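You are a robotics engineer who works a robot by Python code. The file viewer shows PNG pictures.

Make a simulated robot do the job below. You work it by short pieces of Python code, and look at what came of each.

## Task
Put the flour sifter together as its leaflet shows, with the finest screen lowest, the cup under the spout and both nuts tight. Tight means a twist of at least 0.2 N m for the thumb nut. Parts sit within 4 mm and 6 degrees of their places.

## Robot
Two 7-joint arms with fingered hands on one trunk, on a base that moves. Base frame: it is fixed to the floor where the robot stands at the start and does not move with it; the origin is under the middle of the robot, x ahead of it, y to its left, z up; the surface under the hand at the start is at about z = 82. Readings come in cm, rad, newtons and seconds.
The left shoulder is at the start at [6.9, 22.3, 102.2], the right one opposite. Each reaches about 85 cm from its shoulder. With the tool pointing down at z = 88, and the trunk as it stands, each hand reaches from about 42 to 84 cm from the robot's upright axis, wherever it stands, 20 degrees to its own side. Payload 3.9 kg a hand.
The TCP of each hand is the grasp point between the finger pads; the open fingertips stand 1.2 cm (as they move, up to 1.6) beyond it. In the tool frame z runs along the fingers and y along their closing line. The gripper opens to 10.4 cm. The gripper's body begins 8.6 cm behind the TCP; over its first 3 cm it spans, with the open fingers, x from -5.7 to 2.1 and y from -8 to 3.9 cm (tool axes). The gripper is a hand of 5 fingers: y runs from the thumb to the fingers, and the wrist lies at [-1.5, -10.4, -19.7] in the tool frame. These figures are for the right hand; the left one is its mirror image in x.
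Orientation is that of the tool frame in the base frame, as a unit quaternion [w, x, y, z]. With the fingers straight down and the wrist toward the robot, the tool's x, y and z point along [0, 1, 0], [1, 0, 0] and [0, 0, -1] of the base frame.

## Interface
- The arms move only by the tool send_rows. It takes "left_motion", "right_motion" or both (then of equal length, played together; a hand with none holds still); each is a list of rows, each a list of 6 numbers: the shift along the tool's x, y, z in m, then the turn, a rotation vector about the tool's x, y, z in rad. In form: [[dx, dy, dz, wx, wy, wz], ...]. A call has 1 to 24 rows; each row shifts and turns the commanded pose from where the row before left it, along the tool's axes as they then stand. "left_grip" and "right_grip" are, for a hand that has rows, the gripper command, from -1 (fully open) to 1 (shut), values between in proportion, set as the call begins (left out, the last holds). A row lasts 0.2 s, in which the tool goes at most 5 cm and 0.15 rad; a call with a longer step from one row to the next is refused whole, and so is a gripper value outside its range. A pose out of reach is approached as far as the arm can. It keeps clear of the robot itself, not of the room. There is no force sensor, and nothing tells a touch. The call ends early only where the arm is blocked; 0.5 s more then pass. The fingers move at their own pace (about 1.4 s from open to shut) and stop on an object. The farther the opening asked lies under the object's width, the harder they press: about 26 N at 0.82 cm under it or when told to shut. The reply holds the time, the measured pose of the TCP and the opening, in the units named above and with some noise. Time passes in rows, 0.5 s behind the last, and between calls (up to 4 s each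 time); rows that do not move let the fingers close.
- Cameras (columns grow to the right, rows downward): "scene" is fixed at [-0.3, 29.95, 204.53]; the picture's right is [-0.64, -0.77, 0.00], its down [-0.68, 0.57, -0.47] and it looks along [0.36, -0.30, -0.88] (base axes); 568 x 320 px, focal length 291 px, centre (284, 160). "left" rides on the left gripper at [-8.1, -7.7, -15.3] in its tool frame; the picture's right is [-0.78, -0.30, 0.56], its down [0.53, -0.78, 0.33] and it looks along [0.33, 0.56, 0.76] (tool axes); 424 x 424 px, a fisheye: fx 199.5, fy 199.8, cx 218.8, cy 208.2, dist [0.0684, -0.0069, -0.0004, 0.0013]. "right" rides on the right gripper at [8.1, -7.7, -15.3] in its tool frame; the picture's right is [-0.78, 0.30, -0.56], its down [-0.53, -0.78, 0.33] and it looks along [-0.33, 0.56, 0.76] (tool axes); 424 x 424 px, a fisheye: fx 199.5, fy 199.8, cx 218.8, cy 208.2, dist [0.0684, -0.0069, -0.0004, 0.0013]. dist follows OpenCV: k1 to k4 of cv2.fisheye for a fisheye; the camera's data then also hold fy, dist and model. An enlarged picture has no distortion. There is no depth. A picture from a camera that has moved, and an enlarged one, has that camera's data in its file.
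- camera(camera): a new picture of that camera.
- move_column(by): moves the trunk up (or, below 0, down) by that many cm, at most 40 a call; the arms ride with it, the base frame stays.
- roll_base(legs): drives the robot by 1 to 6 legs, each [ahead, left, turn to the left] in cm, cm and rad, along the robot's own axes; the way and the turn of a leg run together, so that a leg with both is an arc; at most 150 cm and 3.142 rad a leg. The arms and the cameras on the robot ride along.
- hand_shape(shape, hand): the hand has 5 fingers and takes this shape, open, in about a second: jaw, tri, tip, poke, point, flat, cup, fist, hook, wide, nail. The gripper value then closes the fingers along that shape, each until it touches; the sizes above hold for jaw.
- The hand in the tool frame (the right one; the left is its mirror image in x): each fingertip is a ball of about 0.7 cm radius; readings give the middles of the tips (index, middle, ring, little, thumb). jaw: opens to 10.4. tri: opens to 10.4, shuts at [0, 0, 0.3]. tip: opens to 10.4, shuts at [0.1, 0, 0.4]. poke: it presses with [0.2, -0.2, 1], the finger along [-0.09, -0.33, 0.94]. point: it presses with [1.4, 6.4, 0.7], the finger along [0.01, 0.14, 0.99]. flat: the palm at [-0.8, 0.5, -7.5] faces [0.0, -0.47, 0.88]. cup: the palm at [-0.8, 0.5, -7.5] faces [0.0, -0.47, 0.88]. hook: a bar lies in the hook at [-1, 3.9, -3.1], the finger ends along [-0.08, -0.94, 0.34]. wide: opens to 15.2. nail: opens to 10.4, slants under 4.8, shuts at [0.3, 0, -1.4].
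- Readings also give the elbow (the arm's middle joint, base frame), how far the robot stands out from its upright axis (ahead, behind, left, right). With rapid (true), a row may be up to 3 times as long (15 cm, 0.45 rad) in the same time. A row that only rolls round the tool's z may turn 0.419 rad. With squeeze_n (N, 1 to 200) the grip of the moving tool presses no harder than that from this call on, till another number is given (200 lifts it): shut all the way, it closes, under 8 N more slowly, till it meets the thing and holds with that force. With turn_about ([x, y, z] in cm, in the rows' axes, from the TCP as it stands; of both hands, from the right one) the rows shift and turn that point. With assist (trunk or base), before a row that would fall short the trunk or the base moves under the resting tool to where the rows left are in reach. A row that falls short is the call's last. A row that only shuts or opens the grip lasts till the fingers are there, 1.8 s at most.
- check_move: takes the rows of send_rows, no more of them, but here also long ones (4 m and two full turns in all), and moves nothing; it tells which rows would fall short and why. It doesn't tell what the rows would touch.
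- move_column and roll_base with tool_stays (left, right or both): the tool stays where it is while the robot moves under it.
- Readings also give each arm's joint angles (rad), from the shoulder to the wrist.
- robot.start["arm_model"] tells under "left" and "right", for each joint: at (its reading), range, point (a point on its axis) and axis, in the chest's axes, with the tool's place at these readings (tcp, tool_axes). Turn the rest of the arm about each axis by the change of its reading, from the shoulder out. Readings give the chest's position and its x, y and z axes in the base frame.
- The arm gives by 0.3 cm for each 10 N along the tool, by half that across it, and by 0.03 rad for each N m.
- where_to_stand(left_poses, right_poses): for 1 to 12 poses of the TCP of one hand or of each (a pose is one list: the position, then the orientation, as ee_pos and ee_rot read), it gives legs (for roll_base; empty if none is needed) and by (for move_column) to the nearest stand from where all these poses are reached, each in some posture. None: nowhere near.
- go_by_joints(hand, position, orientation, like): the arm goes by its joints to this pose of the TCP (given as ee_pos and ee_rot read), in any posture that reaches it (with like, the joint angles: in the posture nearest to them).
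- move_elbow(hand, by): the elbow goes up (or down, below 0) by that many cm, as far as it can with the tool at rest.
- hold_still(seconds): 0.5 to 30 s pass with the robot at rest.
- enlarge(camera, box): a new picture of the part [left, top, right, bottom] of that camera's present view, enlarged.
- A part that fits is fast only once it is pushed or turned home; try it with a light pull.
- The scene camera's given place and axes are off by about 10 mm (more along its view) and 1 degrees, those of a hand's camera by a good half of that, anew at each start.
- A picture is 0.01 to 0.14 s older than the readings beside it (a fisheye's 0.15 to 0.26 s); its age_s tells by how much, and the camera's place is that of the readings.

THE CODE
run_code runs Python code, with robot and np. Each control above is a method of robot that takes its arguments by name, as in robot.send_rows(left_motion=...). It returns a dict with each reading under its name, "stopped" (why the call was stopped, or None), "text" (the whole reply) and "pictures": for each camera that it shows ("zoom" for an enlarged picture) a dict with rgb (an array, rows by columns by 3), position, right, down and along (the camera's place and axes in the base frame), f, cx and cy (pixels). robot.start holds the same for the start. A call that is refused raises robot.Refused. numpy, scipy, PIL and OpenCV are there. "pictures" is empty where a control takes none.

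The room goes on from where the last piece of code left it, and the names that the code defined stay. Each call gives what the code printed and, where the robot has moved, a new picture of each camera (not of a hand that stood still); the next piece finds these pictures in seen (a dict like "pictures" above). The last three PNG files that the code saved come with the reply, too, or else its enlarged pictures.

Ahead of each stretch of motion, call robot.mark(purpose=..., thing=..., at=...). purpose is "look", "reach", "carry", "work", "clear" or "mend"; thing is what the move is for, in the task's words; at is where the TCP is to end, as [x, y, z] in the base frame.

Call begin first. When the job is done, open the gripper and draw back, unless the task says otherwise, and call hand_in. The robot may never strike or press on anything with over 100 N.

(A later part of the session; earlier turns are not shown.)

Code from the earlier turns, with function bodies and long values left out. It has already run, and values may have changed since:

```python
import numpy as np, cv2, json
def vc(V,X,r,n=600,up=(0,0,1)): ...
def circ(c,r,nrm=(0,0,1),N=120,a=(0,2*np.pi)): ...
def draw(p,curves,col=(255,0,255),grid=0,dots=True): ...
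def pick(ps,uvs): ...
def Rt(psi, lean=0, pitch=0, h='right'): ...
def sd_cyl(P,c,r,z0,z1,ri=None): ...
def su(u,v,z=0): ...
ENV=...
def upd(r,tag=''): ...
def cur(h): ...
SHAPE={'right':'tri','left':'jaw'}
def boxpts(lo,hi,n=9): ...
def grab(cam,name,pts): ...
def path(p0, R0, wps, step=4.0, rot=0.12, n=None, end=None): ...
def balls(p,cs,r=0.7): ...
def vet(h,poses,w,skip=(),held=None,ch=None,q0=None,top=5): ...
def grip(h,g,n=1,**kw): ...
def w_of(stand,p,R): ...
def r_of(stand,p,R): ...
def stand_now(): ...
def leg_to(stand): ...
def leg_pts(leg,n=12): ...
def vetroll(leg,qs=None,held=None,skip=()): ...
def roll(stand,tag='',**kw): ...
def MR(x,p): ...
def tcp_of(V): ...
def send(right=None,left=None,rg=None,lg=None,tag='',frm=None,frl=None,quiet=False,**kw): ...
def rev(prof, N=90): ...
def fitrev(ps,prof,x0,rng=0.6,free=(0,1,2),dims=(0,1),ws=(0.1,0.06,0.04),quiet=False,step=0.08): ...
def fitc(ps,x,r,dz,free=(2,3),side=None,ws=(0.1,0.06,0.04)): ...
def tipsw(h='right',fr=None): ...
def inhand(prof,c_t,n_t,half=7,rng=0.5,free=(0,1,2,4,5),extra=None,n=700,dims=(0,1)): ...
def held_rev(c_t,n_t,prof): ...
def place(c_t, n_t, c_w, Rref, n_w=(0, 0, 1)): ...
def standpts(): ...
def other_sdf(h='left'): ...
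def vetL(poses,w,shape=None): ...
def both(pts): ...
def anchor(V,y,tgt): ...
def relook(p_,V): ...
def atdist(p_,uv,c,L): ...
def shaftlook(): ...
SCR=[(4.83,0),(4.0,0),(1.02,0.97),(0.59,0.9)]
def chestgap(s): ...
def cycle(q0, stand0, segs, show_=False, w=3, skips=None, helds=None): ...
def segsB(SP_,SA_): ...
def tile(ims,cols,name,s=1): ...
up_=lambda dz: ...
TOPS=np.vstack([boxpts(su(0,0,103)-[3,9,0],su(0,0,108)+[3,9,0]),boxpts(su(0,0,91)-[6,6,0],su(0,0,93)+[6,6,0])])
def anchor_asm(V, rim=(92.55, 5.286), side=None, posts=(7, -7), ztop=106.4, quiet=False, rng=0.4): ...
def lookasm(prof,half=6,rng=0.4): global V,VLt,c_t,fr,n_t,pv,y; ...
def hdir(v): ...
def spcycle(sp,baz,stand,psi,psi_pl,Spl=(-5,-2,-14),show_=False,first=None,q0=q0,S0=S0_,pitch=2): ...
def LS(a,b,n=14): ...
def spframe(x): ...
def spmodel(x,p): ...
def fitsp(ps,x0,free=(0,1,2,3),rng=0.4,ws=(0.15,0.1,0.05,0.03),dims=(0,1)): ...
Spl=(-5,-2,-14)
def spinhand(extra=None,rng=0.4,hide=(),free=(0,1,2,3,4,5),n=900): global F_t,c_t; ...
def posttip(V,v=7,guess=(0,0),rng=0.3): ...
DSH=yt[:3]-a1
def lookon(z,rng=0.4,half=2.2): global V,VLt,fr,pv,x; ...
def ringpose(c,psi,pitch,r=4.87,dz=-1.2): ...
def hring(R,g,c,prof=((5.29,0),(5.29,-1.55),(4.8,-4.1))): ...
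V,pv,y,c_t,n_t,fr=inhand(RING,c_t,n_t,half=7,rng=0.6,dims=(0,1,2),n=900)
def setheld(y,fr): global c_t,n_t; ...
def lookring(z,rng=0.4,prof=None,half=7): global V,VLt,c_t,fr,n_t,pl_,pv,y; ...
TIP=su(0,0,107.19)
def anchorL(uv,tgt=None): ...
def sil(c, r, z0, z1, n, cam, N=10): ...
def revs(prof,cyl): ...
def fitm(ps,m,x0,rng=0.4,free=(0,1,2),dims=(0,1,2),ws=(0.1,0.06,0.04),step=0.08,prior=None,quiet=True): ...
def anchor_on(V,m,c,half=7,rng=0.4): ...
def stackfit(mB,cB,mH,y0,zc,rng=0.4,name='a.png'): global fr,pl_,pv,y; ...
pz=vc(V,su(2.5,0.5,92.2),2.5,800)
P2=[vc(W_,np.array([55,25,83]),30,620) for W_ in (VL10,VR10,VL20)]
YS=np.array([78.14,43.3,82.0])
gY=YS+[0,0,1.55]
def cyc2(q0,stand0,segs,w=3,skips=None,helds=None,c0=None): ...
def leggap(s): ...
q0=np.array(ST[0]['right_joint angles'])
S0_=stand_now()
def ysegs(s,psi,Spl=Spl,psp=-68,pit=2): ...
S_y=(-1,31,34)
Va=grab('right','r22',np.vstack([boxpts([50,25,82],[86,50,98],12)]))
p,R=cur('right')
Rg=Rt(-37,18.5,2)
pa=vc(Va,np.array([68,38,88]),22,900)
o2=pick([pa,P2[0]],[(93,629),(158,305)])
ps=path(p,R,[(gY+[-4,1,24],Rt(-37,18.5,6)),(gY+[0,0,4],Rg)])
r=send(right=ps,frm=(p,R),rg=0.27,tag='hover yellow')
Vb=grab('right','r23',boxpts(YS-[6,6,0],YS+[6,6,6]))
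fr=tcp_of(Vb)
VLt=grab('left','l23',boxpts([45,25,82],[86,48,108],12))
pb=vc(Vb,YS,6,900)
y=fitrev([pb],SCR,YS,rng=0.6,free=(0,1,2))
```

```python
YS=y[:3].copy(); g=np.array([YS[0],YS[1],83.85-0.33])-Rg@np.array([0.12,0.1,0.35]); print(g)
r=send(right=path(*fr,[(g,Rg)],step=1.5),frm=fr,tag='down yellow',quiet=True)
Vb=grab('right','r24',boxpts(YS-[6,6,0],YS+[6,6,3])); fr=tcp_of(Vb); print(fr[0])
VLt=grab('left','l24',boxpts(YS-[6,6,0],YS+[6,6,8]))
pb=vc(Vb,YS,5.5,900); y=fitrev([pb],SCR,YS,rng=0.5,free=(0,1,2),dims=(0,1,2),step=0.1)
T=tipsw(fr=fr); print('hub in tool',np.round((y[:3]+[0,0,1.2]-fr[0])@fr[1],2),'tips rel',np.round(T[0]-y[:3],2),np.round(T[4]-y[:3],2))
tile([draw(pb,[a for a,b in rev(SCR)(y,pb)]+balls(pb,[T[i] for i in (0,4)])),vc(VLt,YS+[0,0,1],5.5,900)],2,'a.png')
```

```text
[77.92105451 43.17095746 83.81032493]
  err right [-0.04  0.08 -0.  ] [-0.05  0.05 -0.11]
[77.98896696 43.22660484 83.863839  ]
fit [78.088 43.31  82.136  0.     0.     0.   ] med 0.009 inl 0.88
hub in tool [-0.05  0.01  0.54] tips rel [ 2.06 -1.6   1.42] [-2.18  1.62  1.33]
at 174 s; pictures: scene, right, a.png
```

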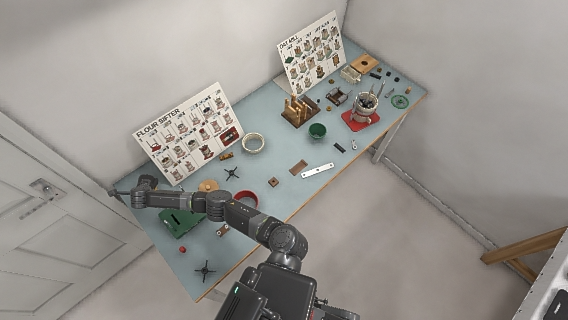

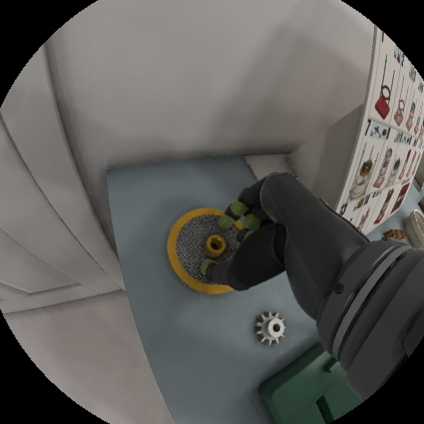

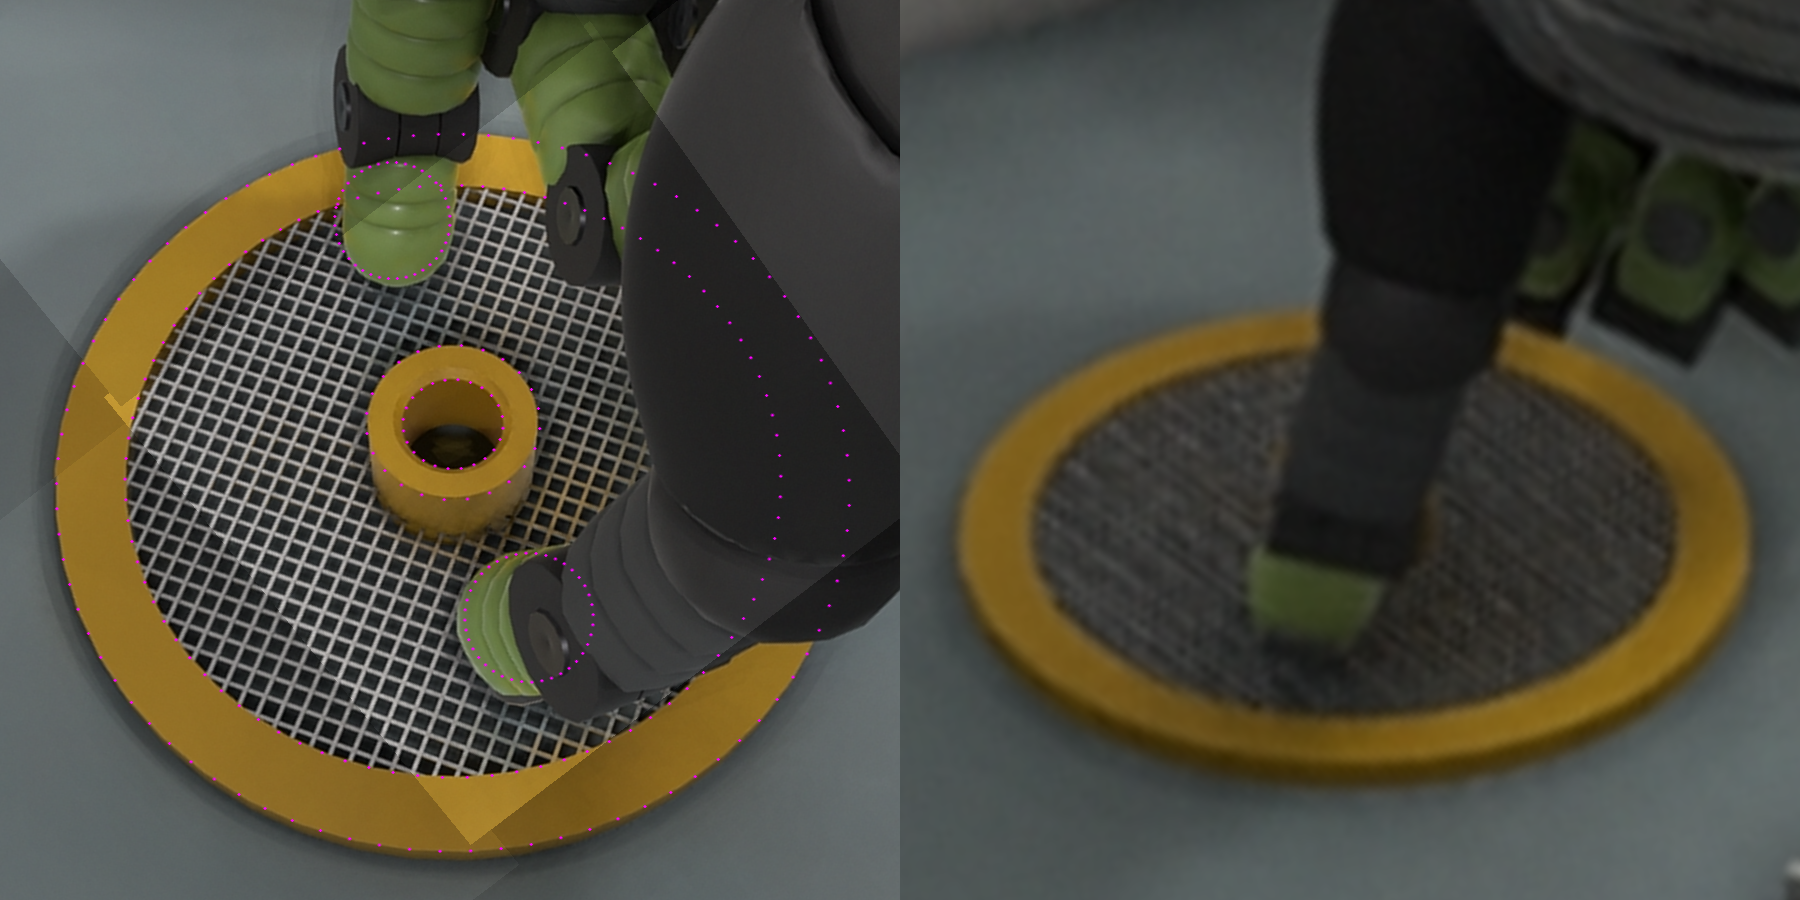

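```python
grip('right',1.0,squeeze_n=10)
Vb=grab('right','r25',boxpts(YS-[6,6,0],YS+[6,6,3])); fr=tcp_of(Vb); print(fr[0])
pb=vc(Vb,YS,5.5,900); y=fitrev([pb],SCR,y,rng=0.6,free=(0,1,2,4,5))
setheld(y,fr)
tile([draw(pb,[a for a,b in rev(SCR)(y,pb)]+balls(pb,[tipsw(fr=fr)[i] for i in (0,4)]))],1,'a.png')
```

```text
grip t 175.3 None w 1.8 [[0.01, 2.02, 0.38], [-0.91, -0.37, -4.7], [-2.5, -0.68, -5.45], [-3.59, -0.7, -6.22], [0.0, -1.29, 0.31]]
[77.8844545  43.09412005 83.87961531]
fit [7.8342e+01 4.3018e+01 8.2254e+01 0.0000e+00 3.0000e-03 0.0000e+00] med 0.008 inl 0.93
in tool [-0.31  0.35  1.62] [ 0.316  0.037 -0.948] tilt 0.2
at 175 s; pictures: scene, right, a.png
```

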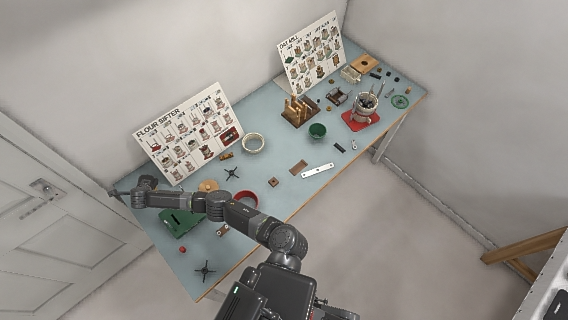

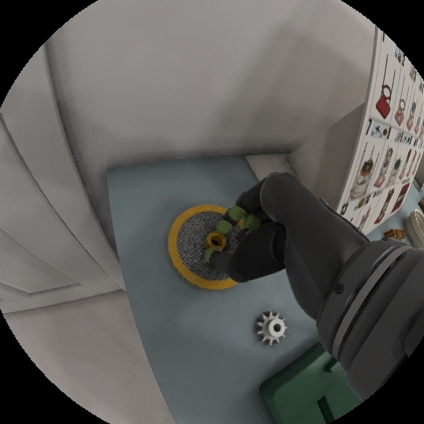

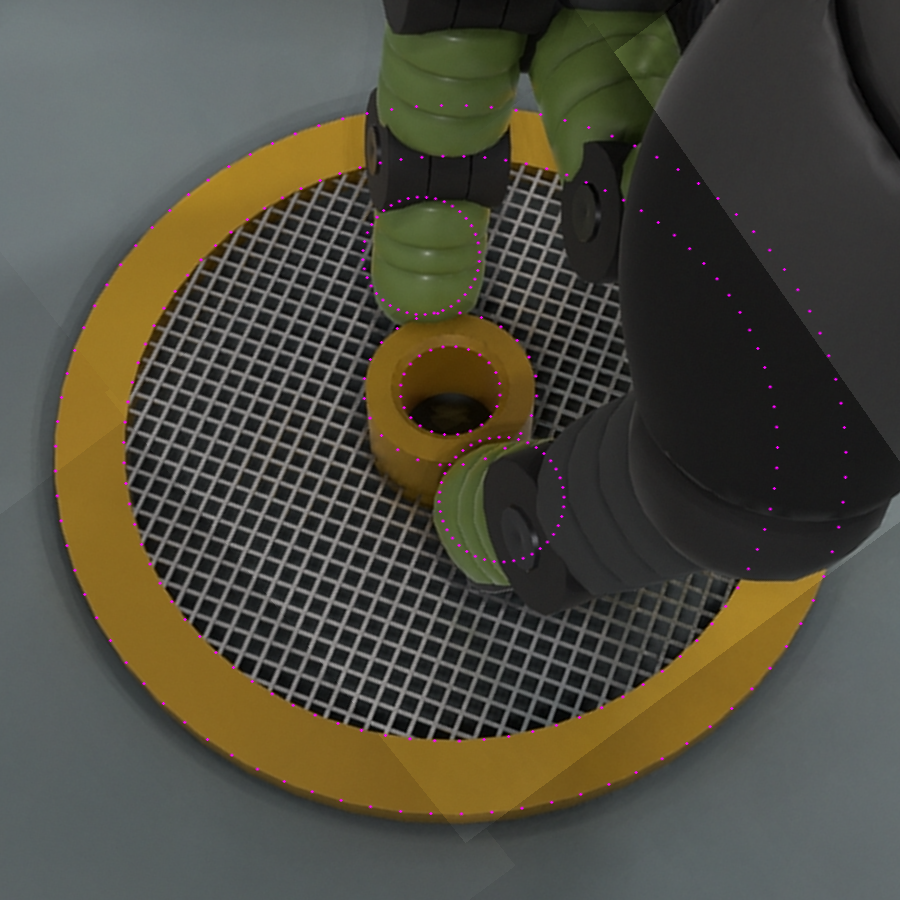

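```python
robot.mark(purpose='carry',thing='yellow screen',at=[float(v) for v in su(0,0,96.8)])
p,R=cur('right')
r=send(right=[(p+[0,0,d],R) for d in (0.4,1.1,2.0,2.7,3.0)],frm=(p,R),tag='lift yellow',quiet=True)
V,pv,y,c_t,n_t,fr=inhand(SCR,c_t,n_t,half=5.5,rng=0.4,n=900); print(r['right_width'],r['right_fingertips'])
VLt=grab('left','l24',boxpts(YS-[6,6,0],YS+[6,6,8]))
tile([draw(pv,[a for a,b in rev(SCR)(y,pv)]),vc(VLt,YS+[0,0,3],6,900)],2,'a.png')
```

```text
err right [-0.06  0.02 -0.11] [ 0.24 -0.19  0.68]
fit [ 7.8569e+01  4.3110e+01  8.5036e+01  0.0000e+00 -8.0000e-03 -6.0000e-03] med 0.009 inl 0.92
in tool [-0.28  0.31  1.62] [ 0.311  0.033 -0.95 ] tilt 0.6
1.79 [[0.12, 1.83, 0.4], [-0.68, -0.35, -5.57], [-2.48, -0.59, -6.31], [-3.64, -0.66, -6.8], [0.0, -1.29, 0.31]]
at 177 s; pictures: scene, right, a.png
```

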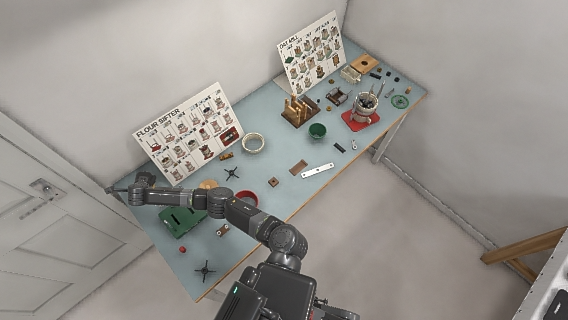

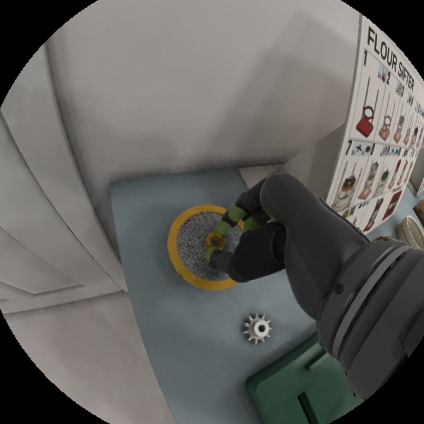

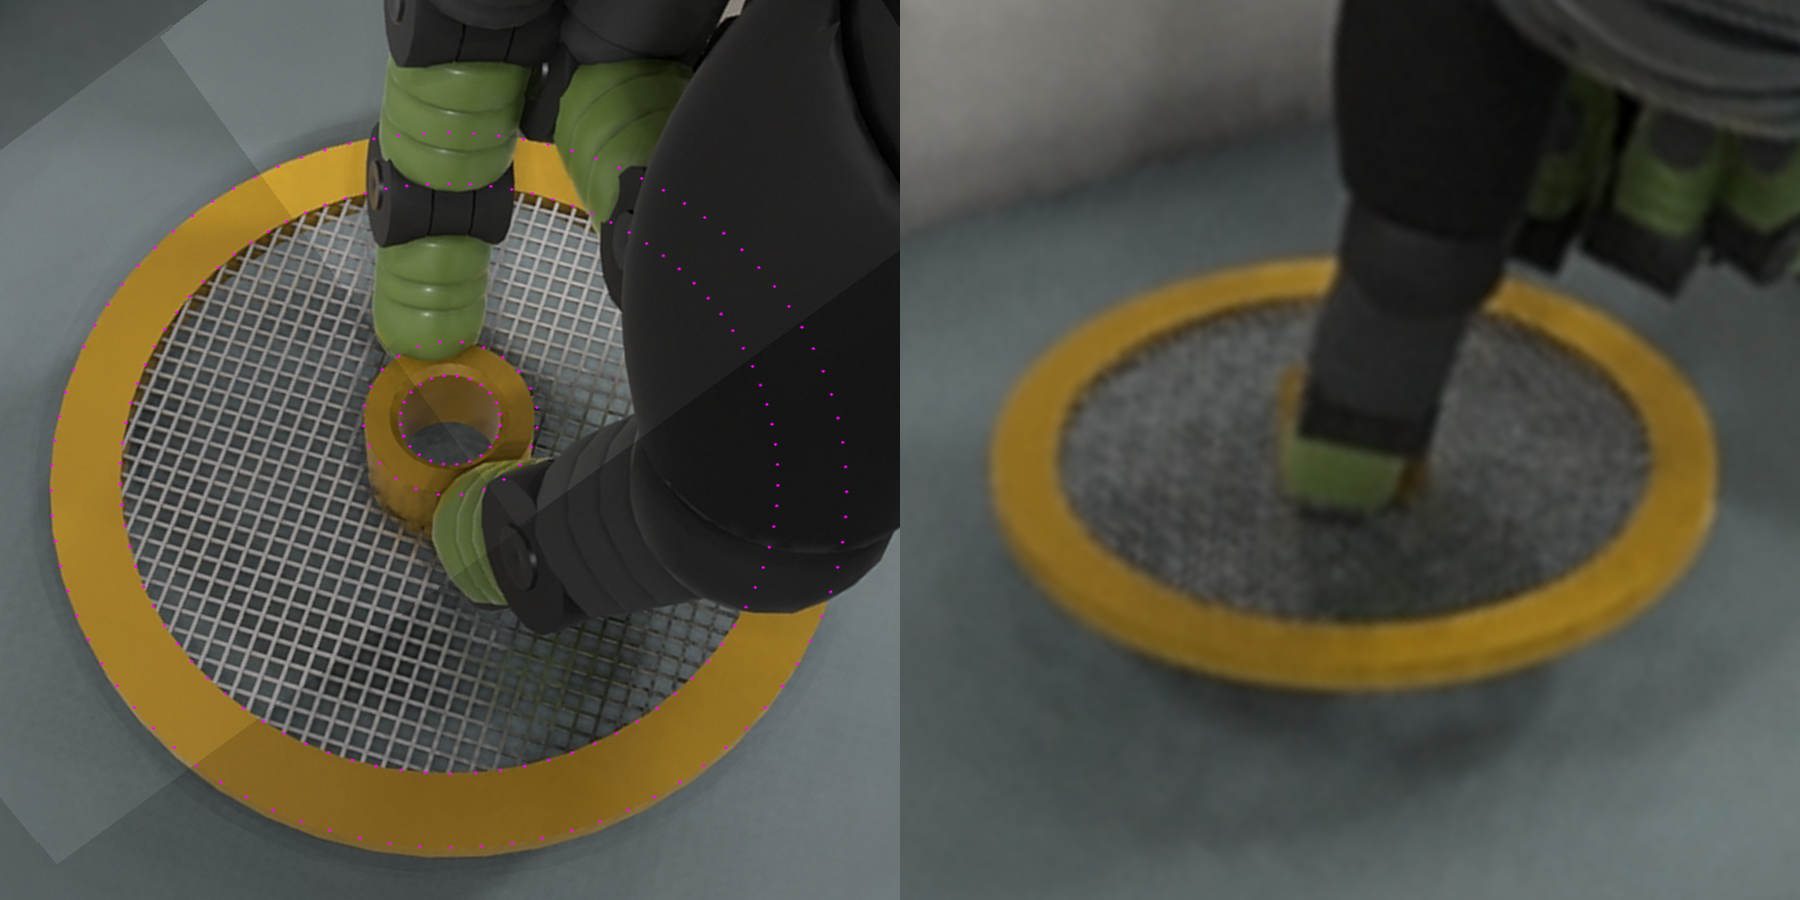

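```python
hs_=held_rev(c_t,n_t,[(4.83,-0.2),(1.0,0)]); p,R=cur('right')
Rpl=Rt(-68,18.5,2); tgP=place(c_t,n_t,su(-0.5,0.5,110.3),Rpl); hiS=w_of(stand_now(),*r_of(Spl,*tgP)); print(hiS[0])
ps=path(p,R,[(p+[-0.5,0.3,5],R),(gY+[-5,1,23],Rt(-35,18.5,3)),hiS],step=3.5)
q=vet('right',ps,2,held=hs_); vetroll(leg_to(Spl),{'right':q},hs_)
print([round(leggap(s),1) for s in leg_pts(leg_to(Spl),8)])
```

```text
[ 76.46158336  26.59655527 111.91974219]
  rows 14 margin 0.23 (row 8 j6) dq 0.09 q [1.35, 0.81, -0.56, 1.29, 0.57, -1.67, 1.06] sw 45 elb [45.0, 8.0, 111.0] [(2.7, 'leaf1', 'little', 0), (3.7, 'table', 'held', 0), (4.2, 'gear', 'held', 0), (4.7, 'oatp2', 'fore', 0), (5.2, 'oatp1', 'fore', 0)]
  roll [-10.39, -33.99, -0.81] chest gap 5.8 [(2.9, 'shaft', 'right', 'held', 15), (3.8, 'postL', 'right', 'held', 14), (4.1, 'postR', 'right', 'held', 15), (5.4, 'leaf1', 'right', 'held', 0)]
[4.0, 5.4, 8.1, 11.7, 15.9, 20.6, 25.5, 30.5]
at 177 s; pictures: none, as the robot has not moved
```

```python
r=send(right=ps,frm=(p,R),tag='carry yellow',quiet=True)
roll(Spl)
V,pv,y,c_t,n_t,fr=inhand(SCR,c_t,n_t,half=5.5,rng=0.4,extra=np.vstack([TOPS,boxpts(su(-6,-6,92),su(6,6,96))]),n=900)
VLt=grab('left','tmpl',np.vstack([TOPS,boxpts(su(-7,-4,100),su(7,4,114))])); pl_=vc(VLt,su(0,0,108),6.5,900)
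pv=vc(V,y[:3]-[0,0,2],8,900)
tile([draw(p_,[a for a,b in rev(SCR)(y,p_)]+standpts()+[circ(TIP,0.2,N=12)],grid=50) for p_ in (pv,pl_)],2,'a.png')
```

```text
err right [ 0.29  0.1  -0.37] [ 0.14  0.38 -0.35]
t 183.1 stopped None base [-4.44, -2.55, -0.233] chest [-6.2, -2.37, 115.82]
  stand [ -4.44  -2.55 -13.35] right [44.24, -62.53, 111.65] w 1.79
fit [ 4.47230e+01 -6.28450e+01  1.09963e+02  0.00000e+00  2.00000e-03
  8.00000e-03] med 0.009 inl 0.93
in tool [-0.25  0.34  1.66] [ 0.316  0.023 -0.948] tilt 0.5
at 183 s; pictures: scene, right, left, a.png
```

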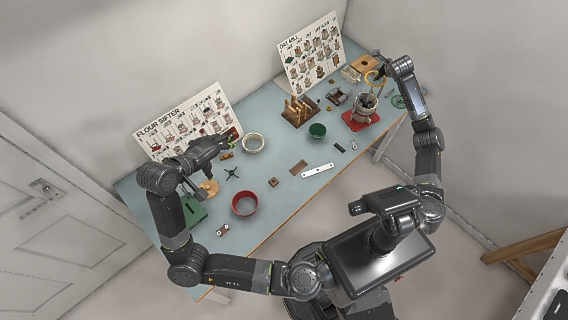

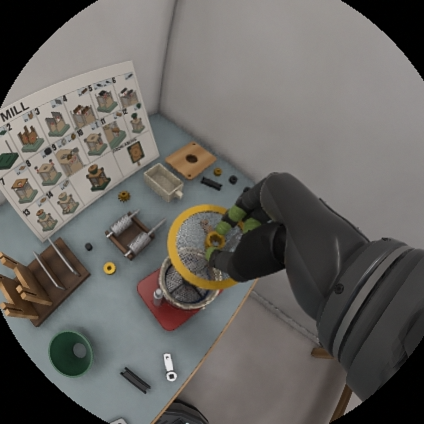

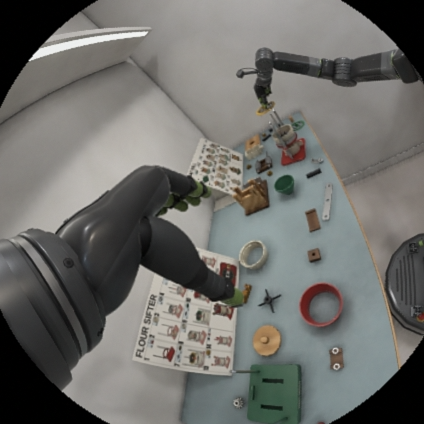

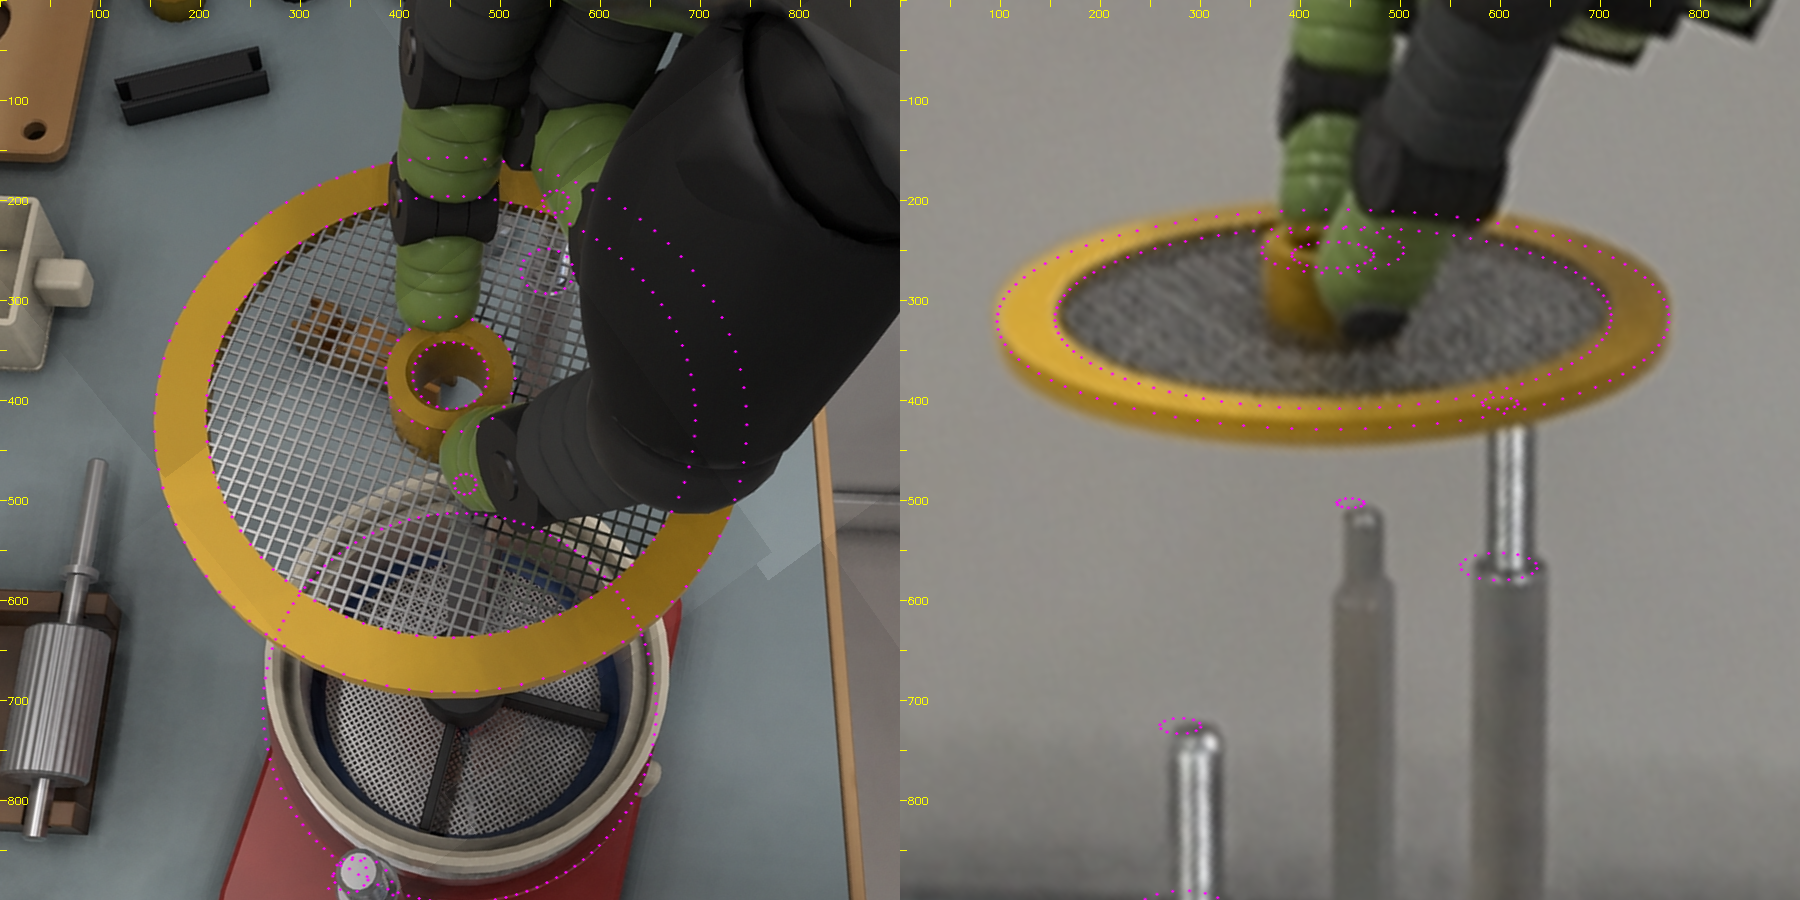

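```python
def anchor_tips(uvL,guess=(0,0)):
    global fr
    a2,im2=posttip(V,guess=guess,rng=0.5); print('post seen at',np.round(a2-su(0,7,106.4),2)); anchor(V,a2+DSH,TIP); fr=tcp_of(V)
    anchorL(uvL); return im2
mScr=revs([(4.83,0,'far',1.7),(4.0,0,'near',1.5),(4.83,-0.35,'near',1.3),(1.02,0.97,'far',1.5)],[])
im2=anchor_tips((464,507))
pv=vc(V,y[:3],5.5,900); pl_=vc(VLt,y[:3],5.5,900)
y=fitm([pv,pl_],mScr,y,rng=0.4,free=(0,1,2,4,5),step=0.1,quiet=False); print(np.round(y[:3]-TIP,2)); setheld(y,fr)
tile([draw(p_,[a for a,b in mScr(y,p_)]) for p_ in (pv,pl_)],2,'a.png')
```

```text
post seen at [-0.12 -0.07  0.  ]
left shift [0.2  0.01 0.06]
fit [ 4.48300e+01 -6.29090e+01  1.10094e+02  0.00000e+00  2.10000e-02
  3.00000e-03] med 0.014 inl 0.73
[ 0.4  -0.36  2.9 ]
in tool [-0.21  0.31  1.54] [ 0.332  0.035 -0.943] tilt 1.2
at 183 s; pictures: a.png
```

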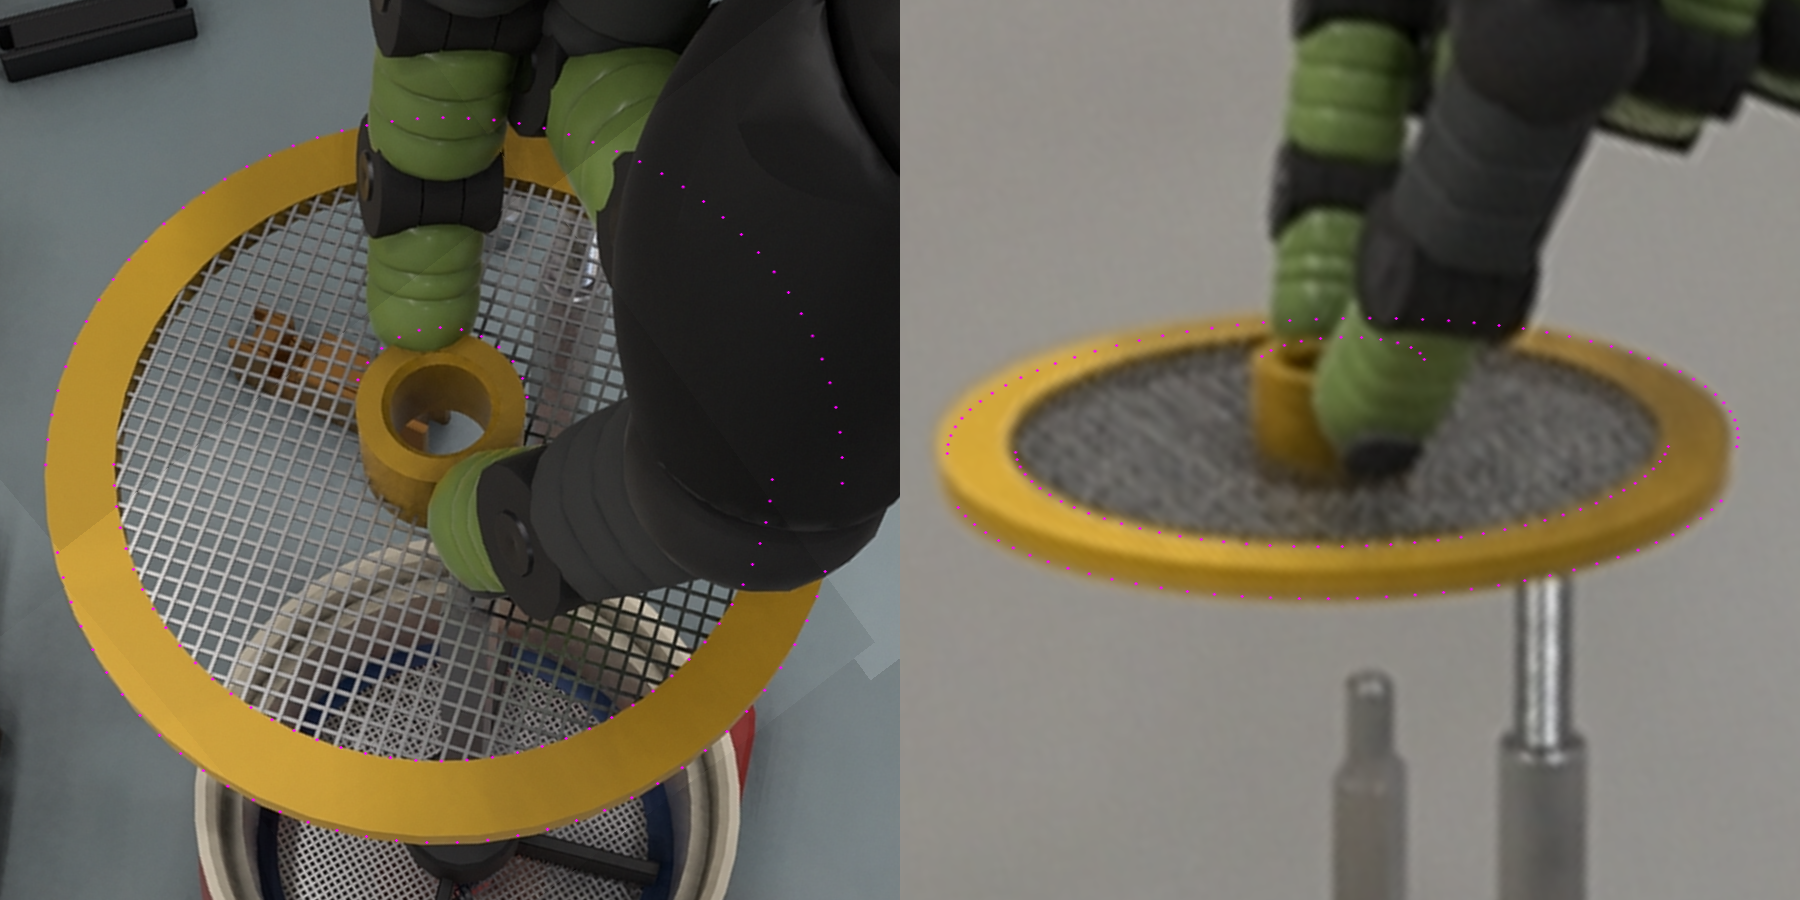

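```python
p,R=fr; d=np.array([-0.48,0.35,0])
r=send(right=path(p,R,[(p+d+[0,0,-1.5],R),(p+d+[0,0,-3.7],R)],step=0.9),frm=fr,tag='yellow on tip',quiet=True)
def looks(z,half=2.2):
    global V,VLt,fr,pl_,pz
    p,R=cur('right'); c=p+R@c_t
    V,VLt,fr=both(np.vstack([TOPS,boxpts(su(-7,-6,z-3),su(6,6,z+4))])); c=fr[0]+fr[1]@c_t
    pz=vc(V,c+[0,0,0.5],half,900); pl_=vc(VLt,su(0,0,z),6.5,900); tile([draw(pz,[],grid=50),draw(pl_,[],grid=50)],2,'a.png')
looks(106)
```

```text
err right [-0.2   0.23  0.23] [ 0.11  0.06 -0.12]
at 185 s; pictures: scene, right, a.png
```

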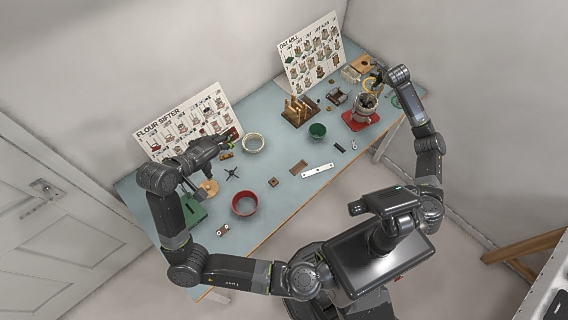

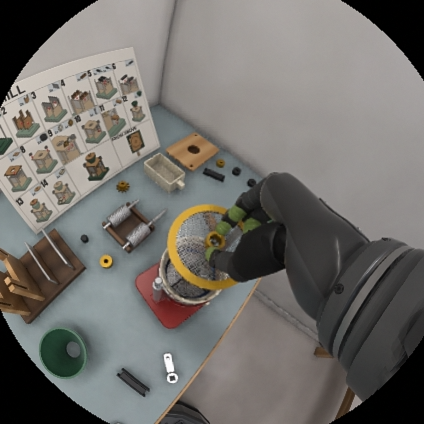

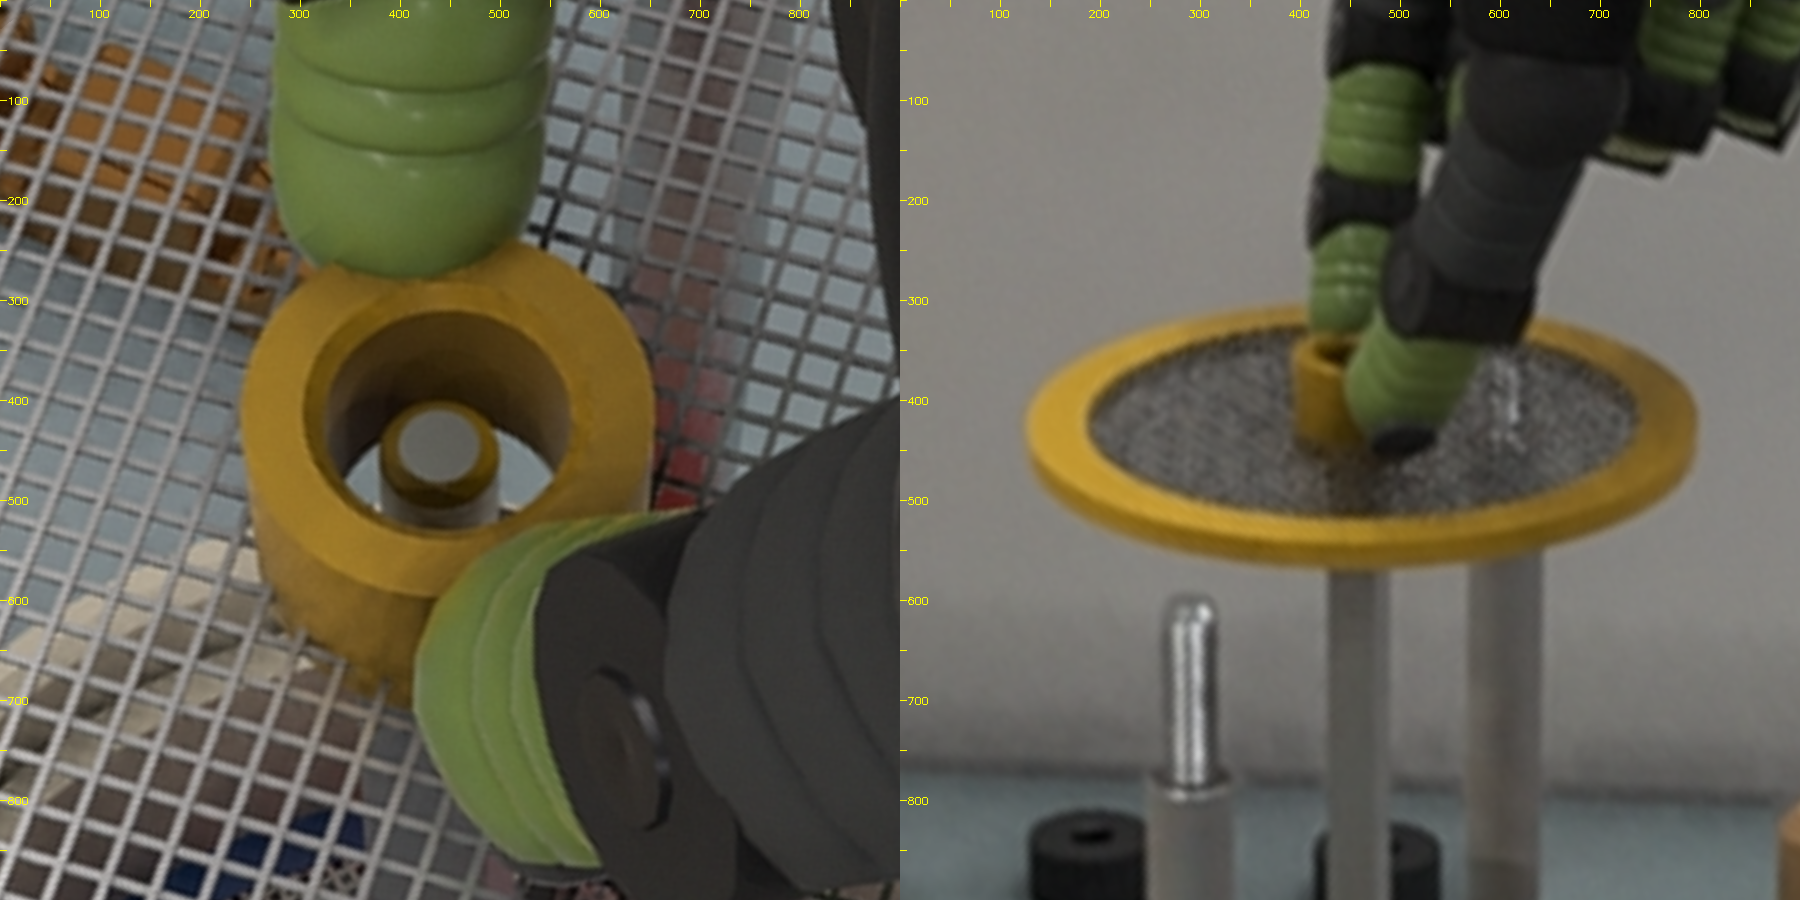

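```python
p,R=fr
ps=path(p,R,[(p+[0.03,0,-1.5],R),(p+[0.03,0,-9.8],R)],step=1.6); q=vet('right',ps,2,held=hs_,skip=('shaft',))
r=send(right=ps,frm=fr,tag='slide yellow',quiet=True)
V,VLt,fr=both(np.vstack([TOPS,boxpts(su(-7,-7,90),su(7,7,100))]))
tile([draw(vc(W_,su(0,0,95.5),6.5,900),[],grid=50) for W_ in (V,VLt)],2,'a.png')
```

```text
rows 9 margin 0.38 (row 0 j6) dq 0.03 q [1.02, 0.88, -0.56, 1.42, 0.56, -1.46, 1.23] sw 54 elb [5.0, -53.0, 105.0] [(0.4, 'ring1', 'held', 8), (1.4, 'postL', 'held', 0), (1.9, 'postR', 'held', 0), (2.7, 'sp1', 'held', 8), (3.7, 'funnel', 'held', 8)]
  err right [-0.13  0.04 -0.04] [ 0.09 -0.02  0.01]
at 187 s; pictures: scene, right, a.png
```

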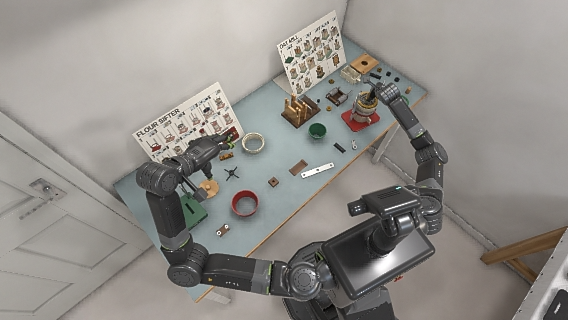

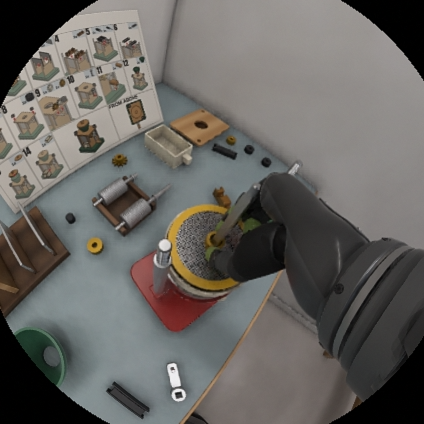

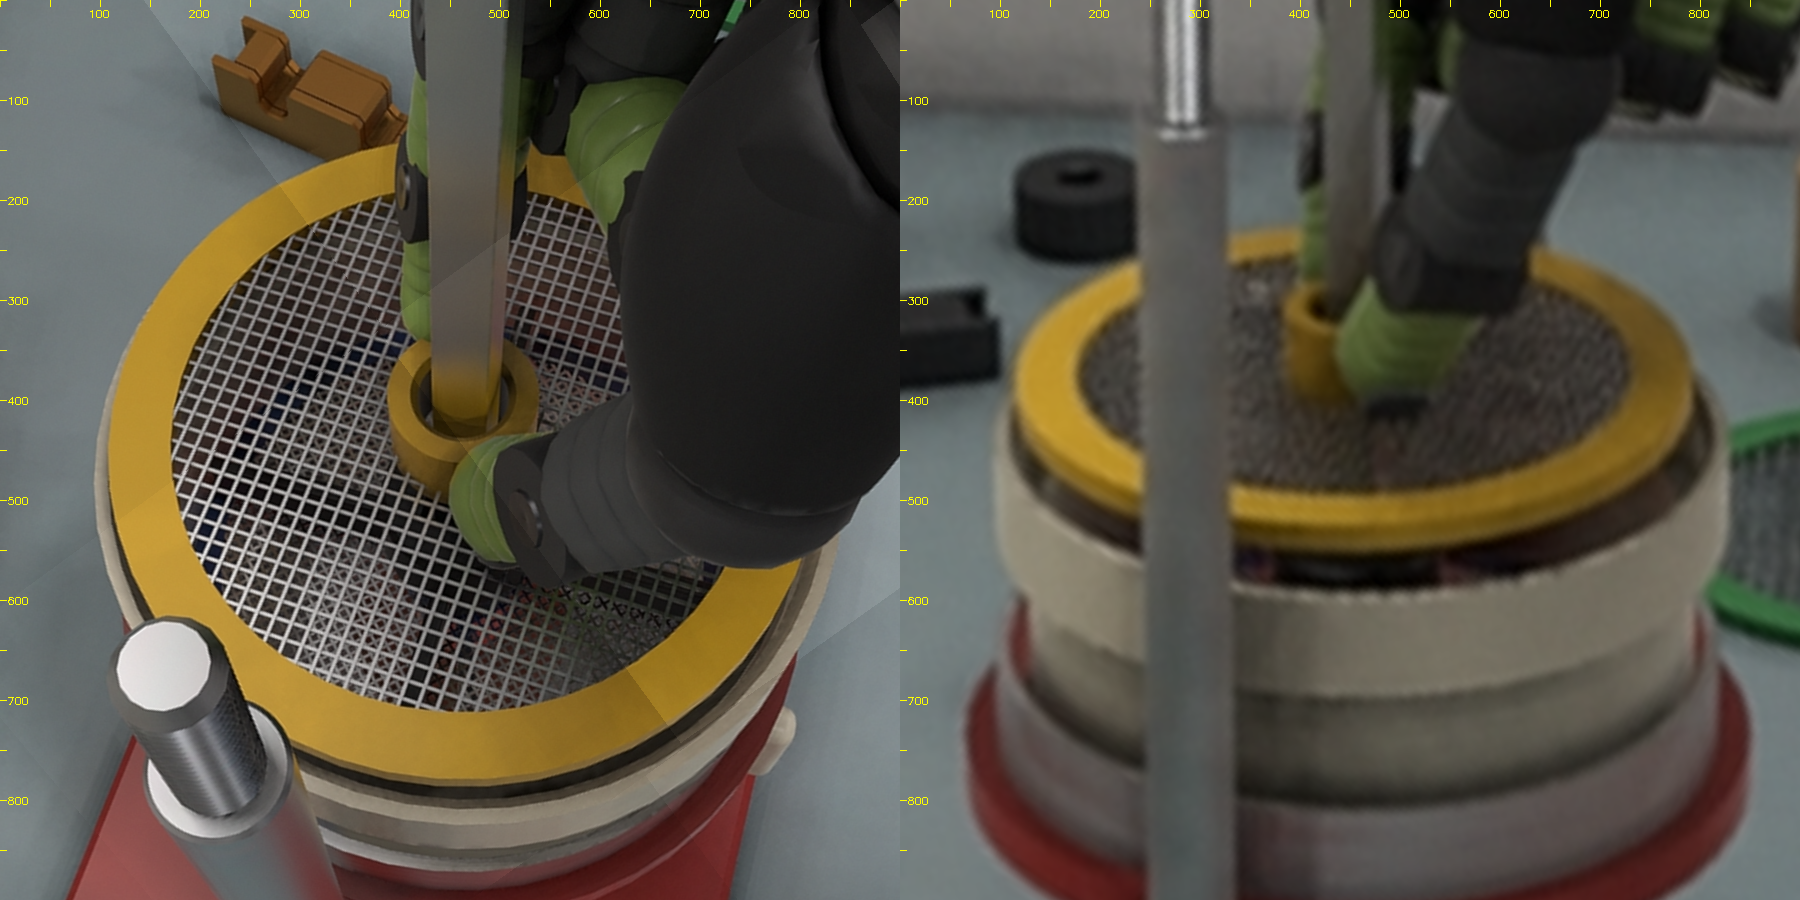

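```python
mRb=revs([(5.29,0,'near',1.7),(5.29,-1.54,'near',1.3)],[(5.29,-0.2,-1.3)])
R1=su(0,0,95.85)
stackfit(mRb,R1,mScr,su(0,0,96.65),95.5)
```

```text
anchor [ 0.32  0.4  -0.14]
anchor [ 0.22 -0.38 -0.24]
fit [ 4.4439e+01 -6.2150e+01  9.6971e+01  0.0000e+00  4.0000e-03  3.0000e-03] med 0.016 inl 0.67
offset [0.01 0.4 ] z 96.97 tilt [0.3 0.2]
at 187 s; pictures: a.png
```

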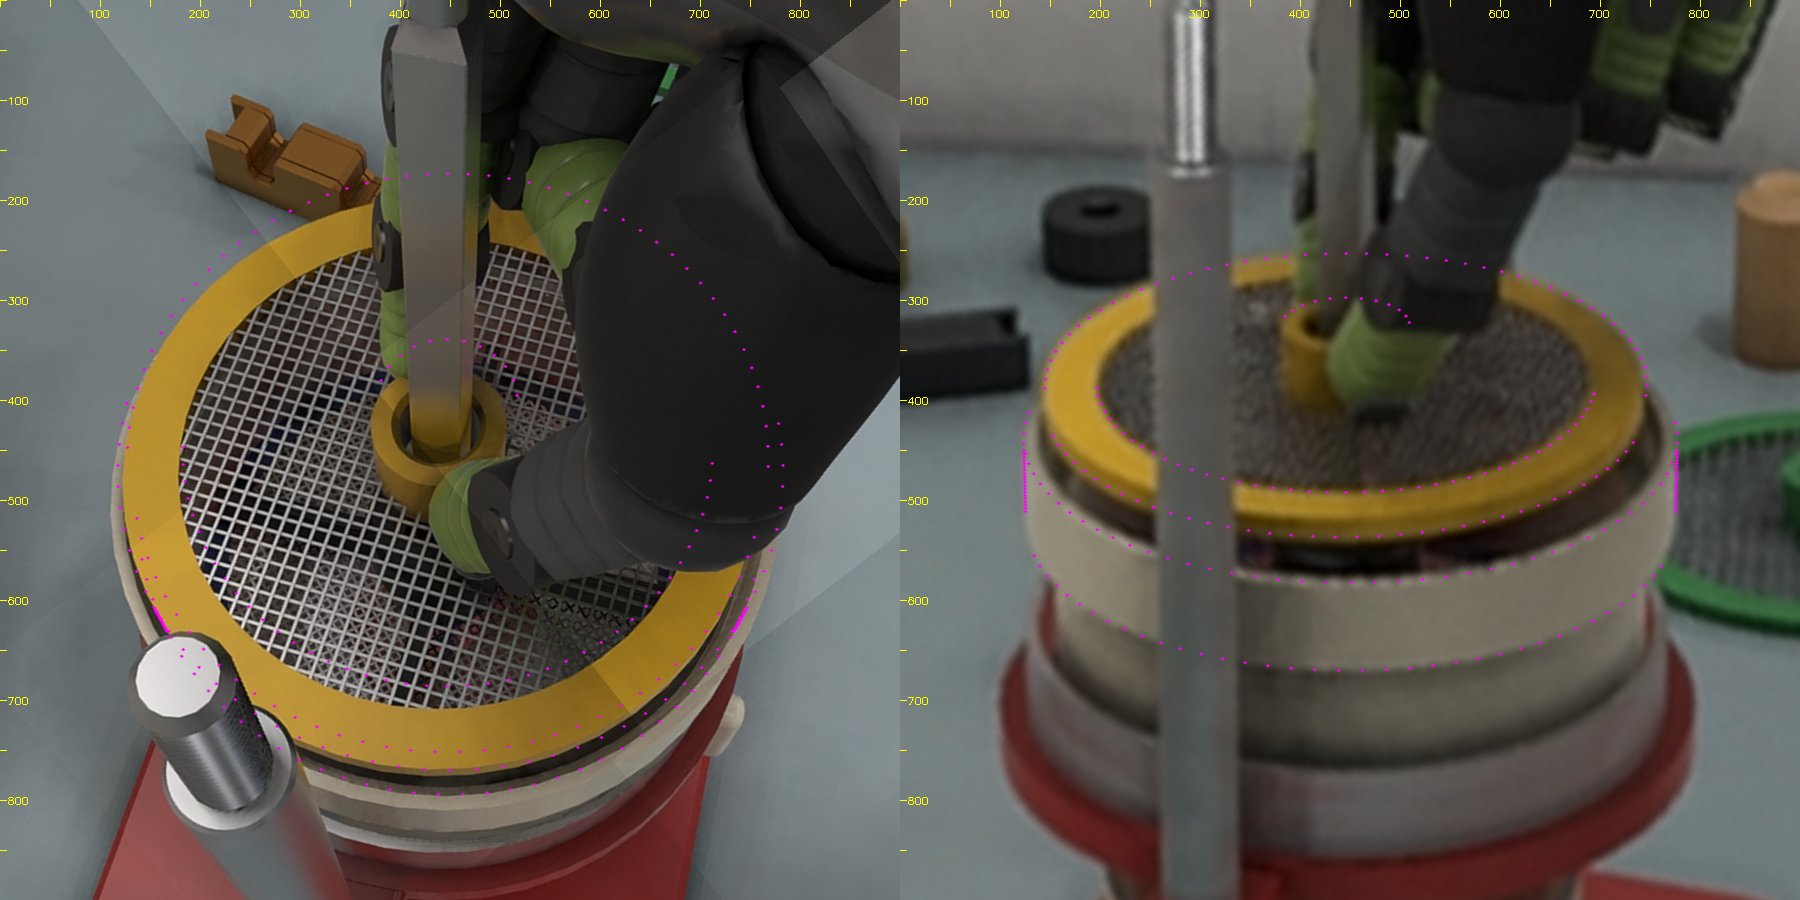

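```python
pv=vc(V,su(0,0,95.85),6.2,1400)
tile([draw(pv,[],grid=50)],1,'a.png')
```

```text
at 187 s; pictures: a.png
```

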